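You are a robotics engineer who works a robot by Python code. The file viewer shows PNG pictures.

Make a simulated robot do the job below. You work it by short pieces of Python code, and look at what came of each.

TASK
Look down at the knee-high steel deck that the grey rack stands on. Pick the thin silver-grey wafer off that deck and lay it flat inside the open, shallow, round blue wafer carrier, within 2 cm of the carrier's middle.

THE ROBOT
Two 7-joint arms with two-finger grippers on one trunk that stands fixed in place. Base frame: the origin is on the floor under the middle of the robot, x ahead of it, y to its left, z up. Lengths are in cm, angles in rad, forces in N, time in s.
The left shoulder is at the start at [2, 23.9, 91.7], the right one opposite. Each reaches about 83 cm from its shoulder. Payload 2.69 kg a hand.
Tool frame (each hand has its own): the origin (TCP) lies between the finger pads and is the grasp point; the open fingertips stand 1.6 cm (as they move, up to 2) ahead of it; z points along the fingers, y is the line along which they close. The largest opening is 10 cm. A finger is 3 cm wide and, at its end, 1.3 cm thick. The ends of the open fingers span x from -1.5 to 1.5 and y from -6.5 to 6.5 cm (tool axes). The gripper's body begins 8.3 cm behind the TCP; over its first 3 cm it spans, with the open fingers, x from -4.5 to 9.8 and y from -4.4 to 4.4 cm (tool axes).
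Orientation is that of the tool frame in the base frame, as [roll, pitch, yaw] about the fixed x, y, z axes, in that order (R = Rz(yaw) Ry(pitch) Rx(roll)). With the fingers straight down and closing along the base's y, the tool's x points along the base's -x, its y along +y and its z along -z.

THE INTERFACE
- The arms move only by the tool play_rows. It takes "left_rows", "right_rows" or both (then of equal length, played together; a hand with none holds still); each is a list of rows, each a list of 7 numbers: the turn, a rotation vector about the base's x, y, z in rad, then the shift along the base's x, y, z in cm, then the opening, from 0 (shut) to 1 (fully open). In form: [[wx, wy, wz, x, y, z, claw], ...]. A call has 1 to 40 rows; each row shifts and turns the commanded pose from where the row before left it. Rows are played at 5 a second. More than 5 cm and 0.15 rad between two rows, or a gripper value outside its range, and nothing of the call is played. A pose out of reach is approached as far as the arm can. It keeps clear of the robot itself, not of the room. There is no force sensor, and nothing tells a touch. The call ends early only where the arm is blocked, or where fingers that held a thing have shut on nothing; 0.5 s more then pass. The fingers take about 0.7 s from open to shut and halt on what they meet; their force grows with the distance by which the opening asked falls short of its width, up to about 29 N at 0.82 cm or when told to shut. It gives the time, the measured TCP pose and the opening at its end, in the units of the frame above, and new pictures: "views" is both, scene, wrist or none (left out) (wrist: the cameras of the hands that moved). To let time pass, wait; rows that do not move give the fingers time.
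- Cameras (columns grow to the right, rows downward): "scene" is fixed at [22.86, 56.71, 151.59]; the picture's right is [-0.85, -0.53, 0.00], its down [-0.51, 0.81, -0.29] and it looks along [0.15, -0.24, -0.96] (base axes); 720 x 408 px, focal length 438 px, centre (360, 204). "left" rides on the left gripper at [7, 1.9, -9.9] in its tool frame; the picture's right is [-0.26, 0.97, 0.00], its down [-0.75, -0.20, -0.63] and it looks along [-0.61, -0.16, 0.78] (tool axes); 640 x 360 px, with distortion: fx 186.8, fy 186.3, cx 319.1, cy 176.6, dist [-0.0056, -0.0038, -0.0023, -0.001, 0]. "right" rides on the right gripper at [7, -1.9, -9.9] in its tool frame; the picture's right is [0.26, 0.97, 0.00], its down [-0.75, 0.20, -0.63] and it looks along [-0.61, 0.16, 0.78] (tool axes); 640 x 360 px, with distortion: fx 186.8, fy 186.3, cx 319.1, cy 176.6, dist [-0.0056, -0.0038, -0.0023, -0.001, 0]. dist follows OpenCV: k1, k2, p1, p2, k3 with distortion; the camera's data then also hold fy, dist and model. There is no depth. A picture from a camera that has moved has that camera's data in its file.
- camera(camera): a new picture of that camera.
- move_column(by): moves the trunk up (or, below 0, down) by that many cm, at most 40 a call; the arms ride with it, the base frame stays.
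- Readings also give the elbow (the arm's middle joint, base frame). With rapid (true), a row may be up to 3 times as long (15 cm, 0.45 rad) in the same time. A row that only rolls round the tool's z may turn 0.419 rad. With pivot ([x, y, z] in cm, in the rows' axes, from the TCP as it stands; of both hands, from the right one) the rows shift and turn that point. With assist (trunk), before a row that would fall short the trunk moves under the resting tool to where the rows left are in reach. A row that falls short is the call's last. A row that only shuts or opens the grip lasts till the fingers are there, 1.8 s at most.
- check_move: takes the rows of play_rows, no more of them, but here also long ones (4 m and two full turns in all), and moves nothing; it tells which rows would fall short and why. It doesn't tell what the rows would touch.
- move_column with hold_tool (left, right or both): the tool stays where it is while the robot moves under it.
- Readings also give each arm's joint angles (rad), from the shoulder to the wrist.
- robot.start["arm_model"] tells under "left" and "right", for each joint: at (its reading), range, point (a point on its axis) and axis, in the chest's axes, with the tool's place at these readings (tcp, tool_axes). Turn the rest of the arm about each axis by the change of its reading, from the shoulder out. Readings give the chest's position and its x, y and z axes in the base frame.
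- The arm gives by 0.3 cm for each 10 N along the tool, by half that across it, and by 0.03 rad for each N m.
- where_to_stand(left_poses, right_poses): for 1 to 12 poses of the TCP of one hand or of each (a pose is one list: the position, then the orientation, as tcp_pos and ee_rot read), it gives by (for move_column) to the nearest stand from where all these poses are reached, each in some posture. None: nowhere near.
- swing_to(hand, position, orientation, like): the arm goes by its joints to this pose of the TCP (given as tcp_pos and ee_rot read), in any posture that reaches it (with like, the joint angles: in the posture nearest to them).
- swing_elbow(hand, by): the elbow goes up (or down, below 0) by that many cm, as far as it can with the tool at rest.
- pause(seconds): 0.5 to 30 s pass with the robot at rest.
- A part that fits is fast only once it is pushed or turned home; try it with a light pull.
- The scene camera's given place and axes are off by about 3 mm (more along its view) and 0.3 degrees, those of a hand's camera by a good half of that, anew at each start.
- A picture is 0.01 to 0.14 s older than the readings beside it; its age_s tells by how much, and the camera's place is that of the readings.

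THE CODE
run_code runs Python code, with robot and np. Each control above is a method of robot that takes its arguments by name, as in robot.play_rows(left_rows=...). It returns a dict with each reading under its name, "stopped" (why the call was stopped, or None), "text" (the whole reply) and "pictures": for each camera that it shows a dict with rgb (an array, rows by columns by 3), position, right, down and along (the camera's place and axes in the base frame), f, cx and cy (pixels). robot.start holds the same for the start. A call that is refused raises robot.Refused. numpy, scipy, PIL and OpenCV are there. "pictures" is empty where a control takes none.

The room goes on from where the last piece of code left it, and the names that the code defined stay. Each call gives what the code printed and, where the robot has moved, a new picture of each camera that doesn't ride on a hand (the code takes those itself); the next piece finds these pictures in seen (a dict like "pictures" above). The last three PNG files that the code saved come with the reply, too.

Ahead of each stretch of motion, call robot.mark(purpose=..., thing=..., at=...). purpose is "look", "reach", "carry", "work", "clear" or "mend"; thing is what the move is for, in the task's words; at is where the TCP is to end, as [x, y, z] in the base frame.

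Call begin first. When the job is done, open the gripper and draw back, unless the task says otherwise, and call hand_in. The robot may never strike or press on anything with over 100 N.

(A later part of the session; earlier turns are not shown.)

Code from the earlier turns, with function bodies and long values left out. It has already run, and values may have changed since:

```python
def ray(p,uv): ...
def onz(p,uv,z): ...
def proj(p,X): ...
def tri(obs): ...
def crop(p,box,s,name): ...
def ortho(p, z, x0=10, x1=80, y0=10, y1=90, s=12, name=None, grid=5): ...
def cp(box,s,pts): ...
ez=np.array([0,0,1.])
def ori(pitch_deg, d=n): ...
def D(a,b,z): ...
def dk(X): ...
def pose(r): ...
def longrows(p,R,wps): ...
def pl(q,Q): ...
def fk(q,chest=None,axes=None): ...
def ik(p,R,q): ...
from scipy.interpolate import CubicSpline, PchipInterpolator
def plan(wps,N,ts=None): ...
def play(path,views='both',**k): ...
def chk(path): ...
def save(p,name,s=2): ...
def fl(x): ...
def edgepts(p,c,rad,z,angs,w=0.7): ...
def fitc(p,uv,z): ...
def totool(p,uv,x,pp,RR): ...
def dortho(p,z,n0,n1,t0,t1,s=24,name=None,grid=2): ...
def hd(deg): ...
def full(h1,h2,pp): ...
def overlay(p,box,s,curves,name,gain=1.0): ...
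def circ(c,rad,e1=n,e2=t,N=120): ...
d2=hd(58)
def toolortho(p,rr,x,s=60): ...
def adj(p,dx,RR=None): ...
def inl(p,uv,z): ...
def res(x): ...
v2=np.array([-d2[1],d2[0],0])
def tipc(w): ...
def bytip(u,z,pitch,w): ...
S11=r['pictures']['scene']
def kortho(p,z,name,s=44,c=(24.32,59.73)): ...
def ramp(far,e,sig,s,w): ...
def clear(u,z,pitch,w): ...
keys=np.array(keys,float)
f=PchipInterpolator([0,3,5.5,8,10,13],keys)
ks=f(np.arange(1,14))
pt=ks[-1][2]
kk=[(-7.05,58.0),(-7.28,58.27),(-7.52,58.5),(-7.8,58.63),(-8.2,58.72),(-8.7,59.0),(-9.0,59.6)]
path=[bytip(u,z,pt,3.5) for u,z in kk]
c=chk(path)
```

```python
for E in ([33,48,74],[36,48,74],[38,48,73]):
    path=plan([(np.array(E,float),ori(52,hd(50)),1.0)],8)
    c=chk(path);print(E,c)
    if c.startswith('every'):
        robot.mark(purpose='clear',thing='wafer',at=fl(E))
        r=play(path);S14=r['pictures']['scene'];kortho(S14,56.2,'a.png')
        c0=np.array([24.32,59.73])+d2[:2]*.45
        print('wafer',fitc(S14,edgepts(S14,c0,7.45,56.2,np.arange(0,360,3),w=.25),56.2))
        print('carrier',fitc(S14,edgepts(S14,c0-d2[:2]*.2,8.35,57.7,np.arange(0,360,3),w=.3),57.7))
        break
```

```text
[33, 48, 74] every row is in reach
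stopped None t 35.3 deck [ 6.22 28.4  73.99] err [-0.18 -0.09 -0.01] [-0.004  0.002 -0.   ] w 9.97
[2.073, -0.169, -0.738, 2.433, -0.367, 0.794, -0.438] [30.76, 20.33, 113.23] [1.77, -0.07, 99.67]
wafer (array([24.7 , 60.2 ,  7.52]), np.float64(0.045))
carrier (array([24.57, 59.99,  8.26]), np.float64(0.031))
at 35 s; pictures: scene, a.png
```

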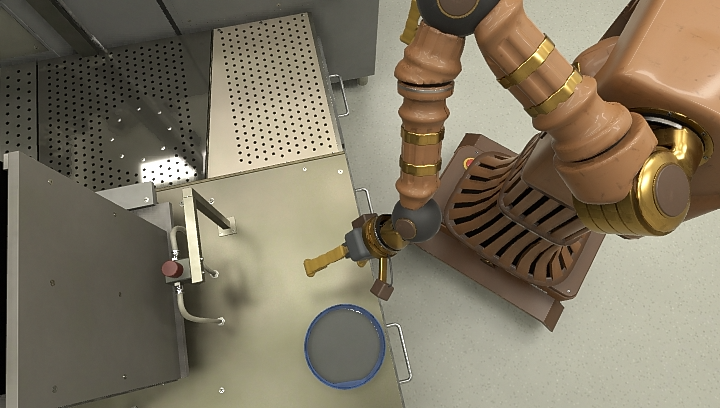

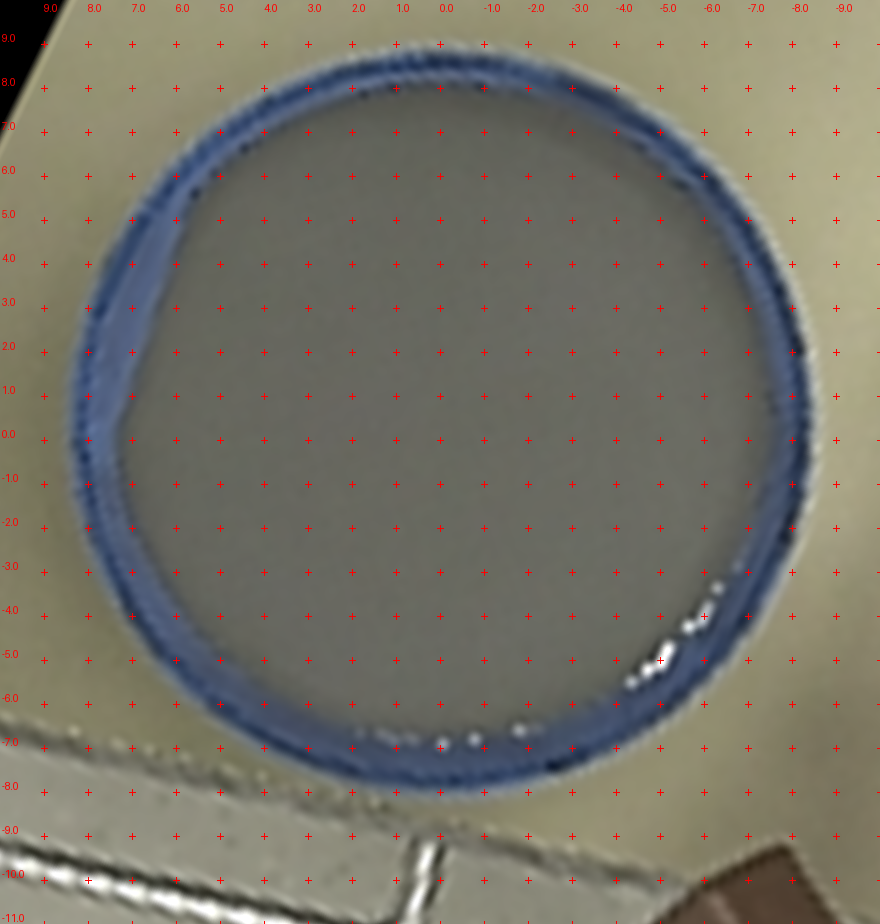

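Request:
hand_in()

```text
Handed in.
```

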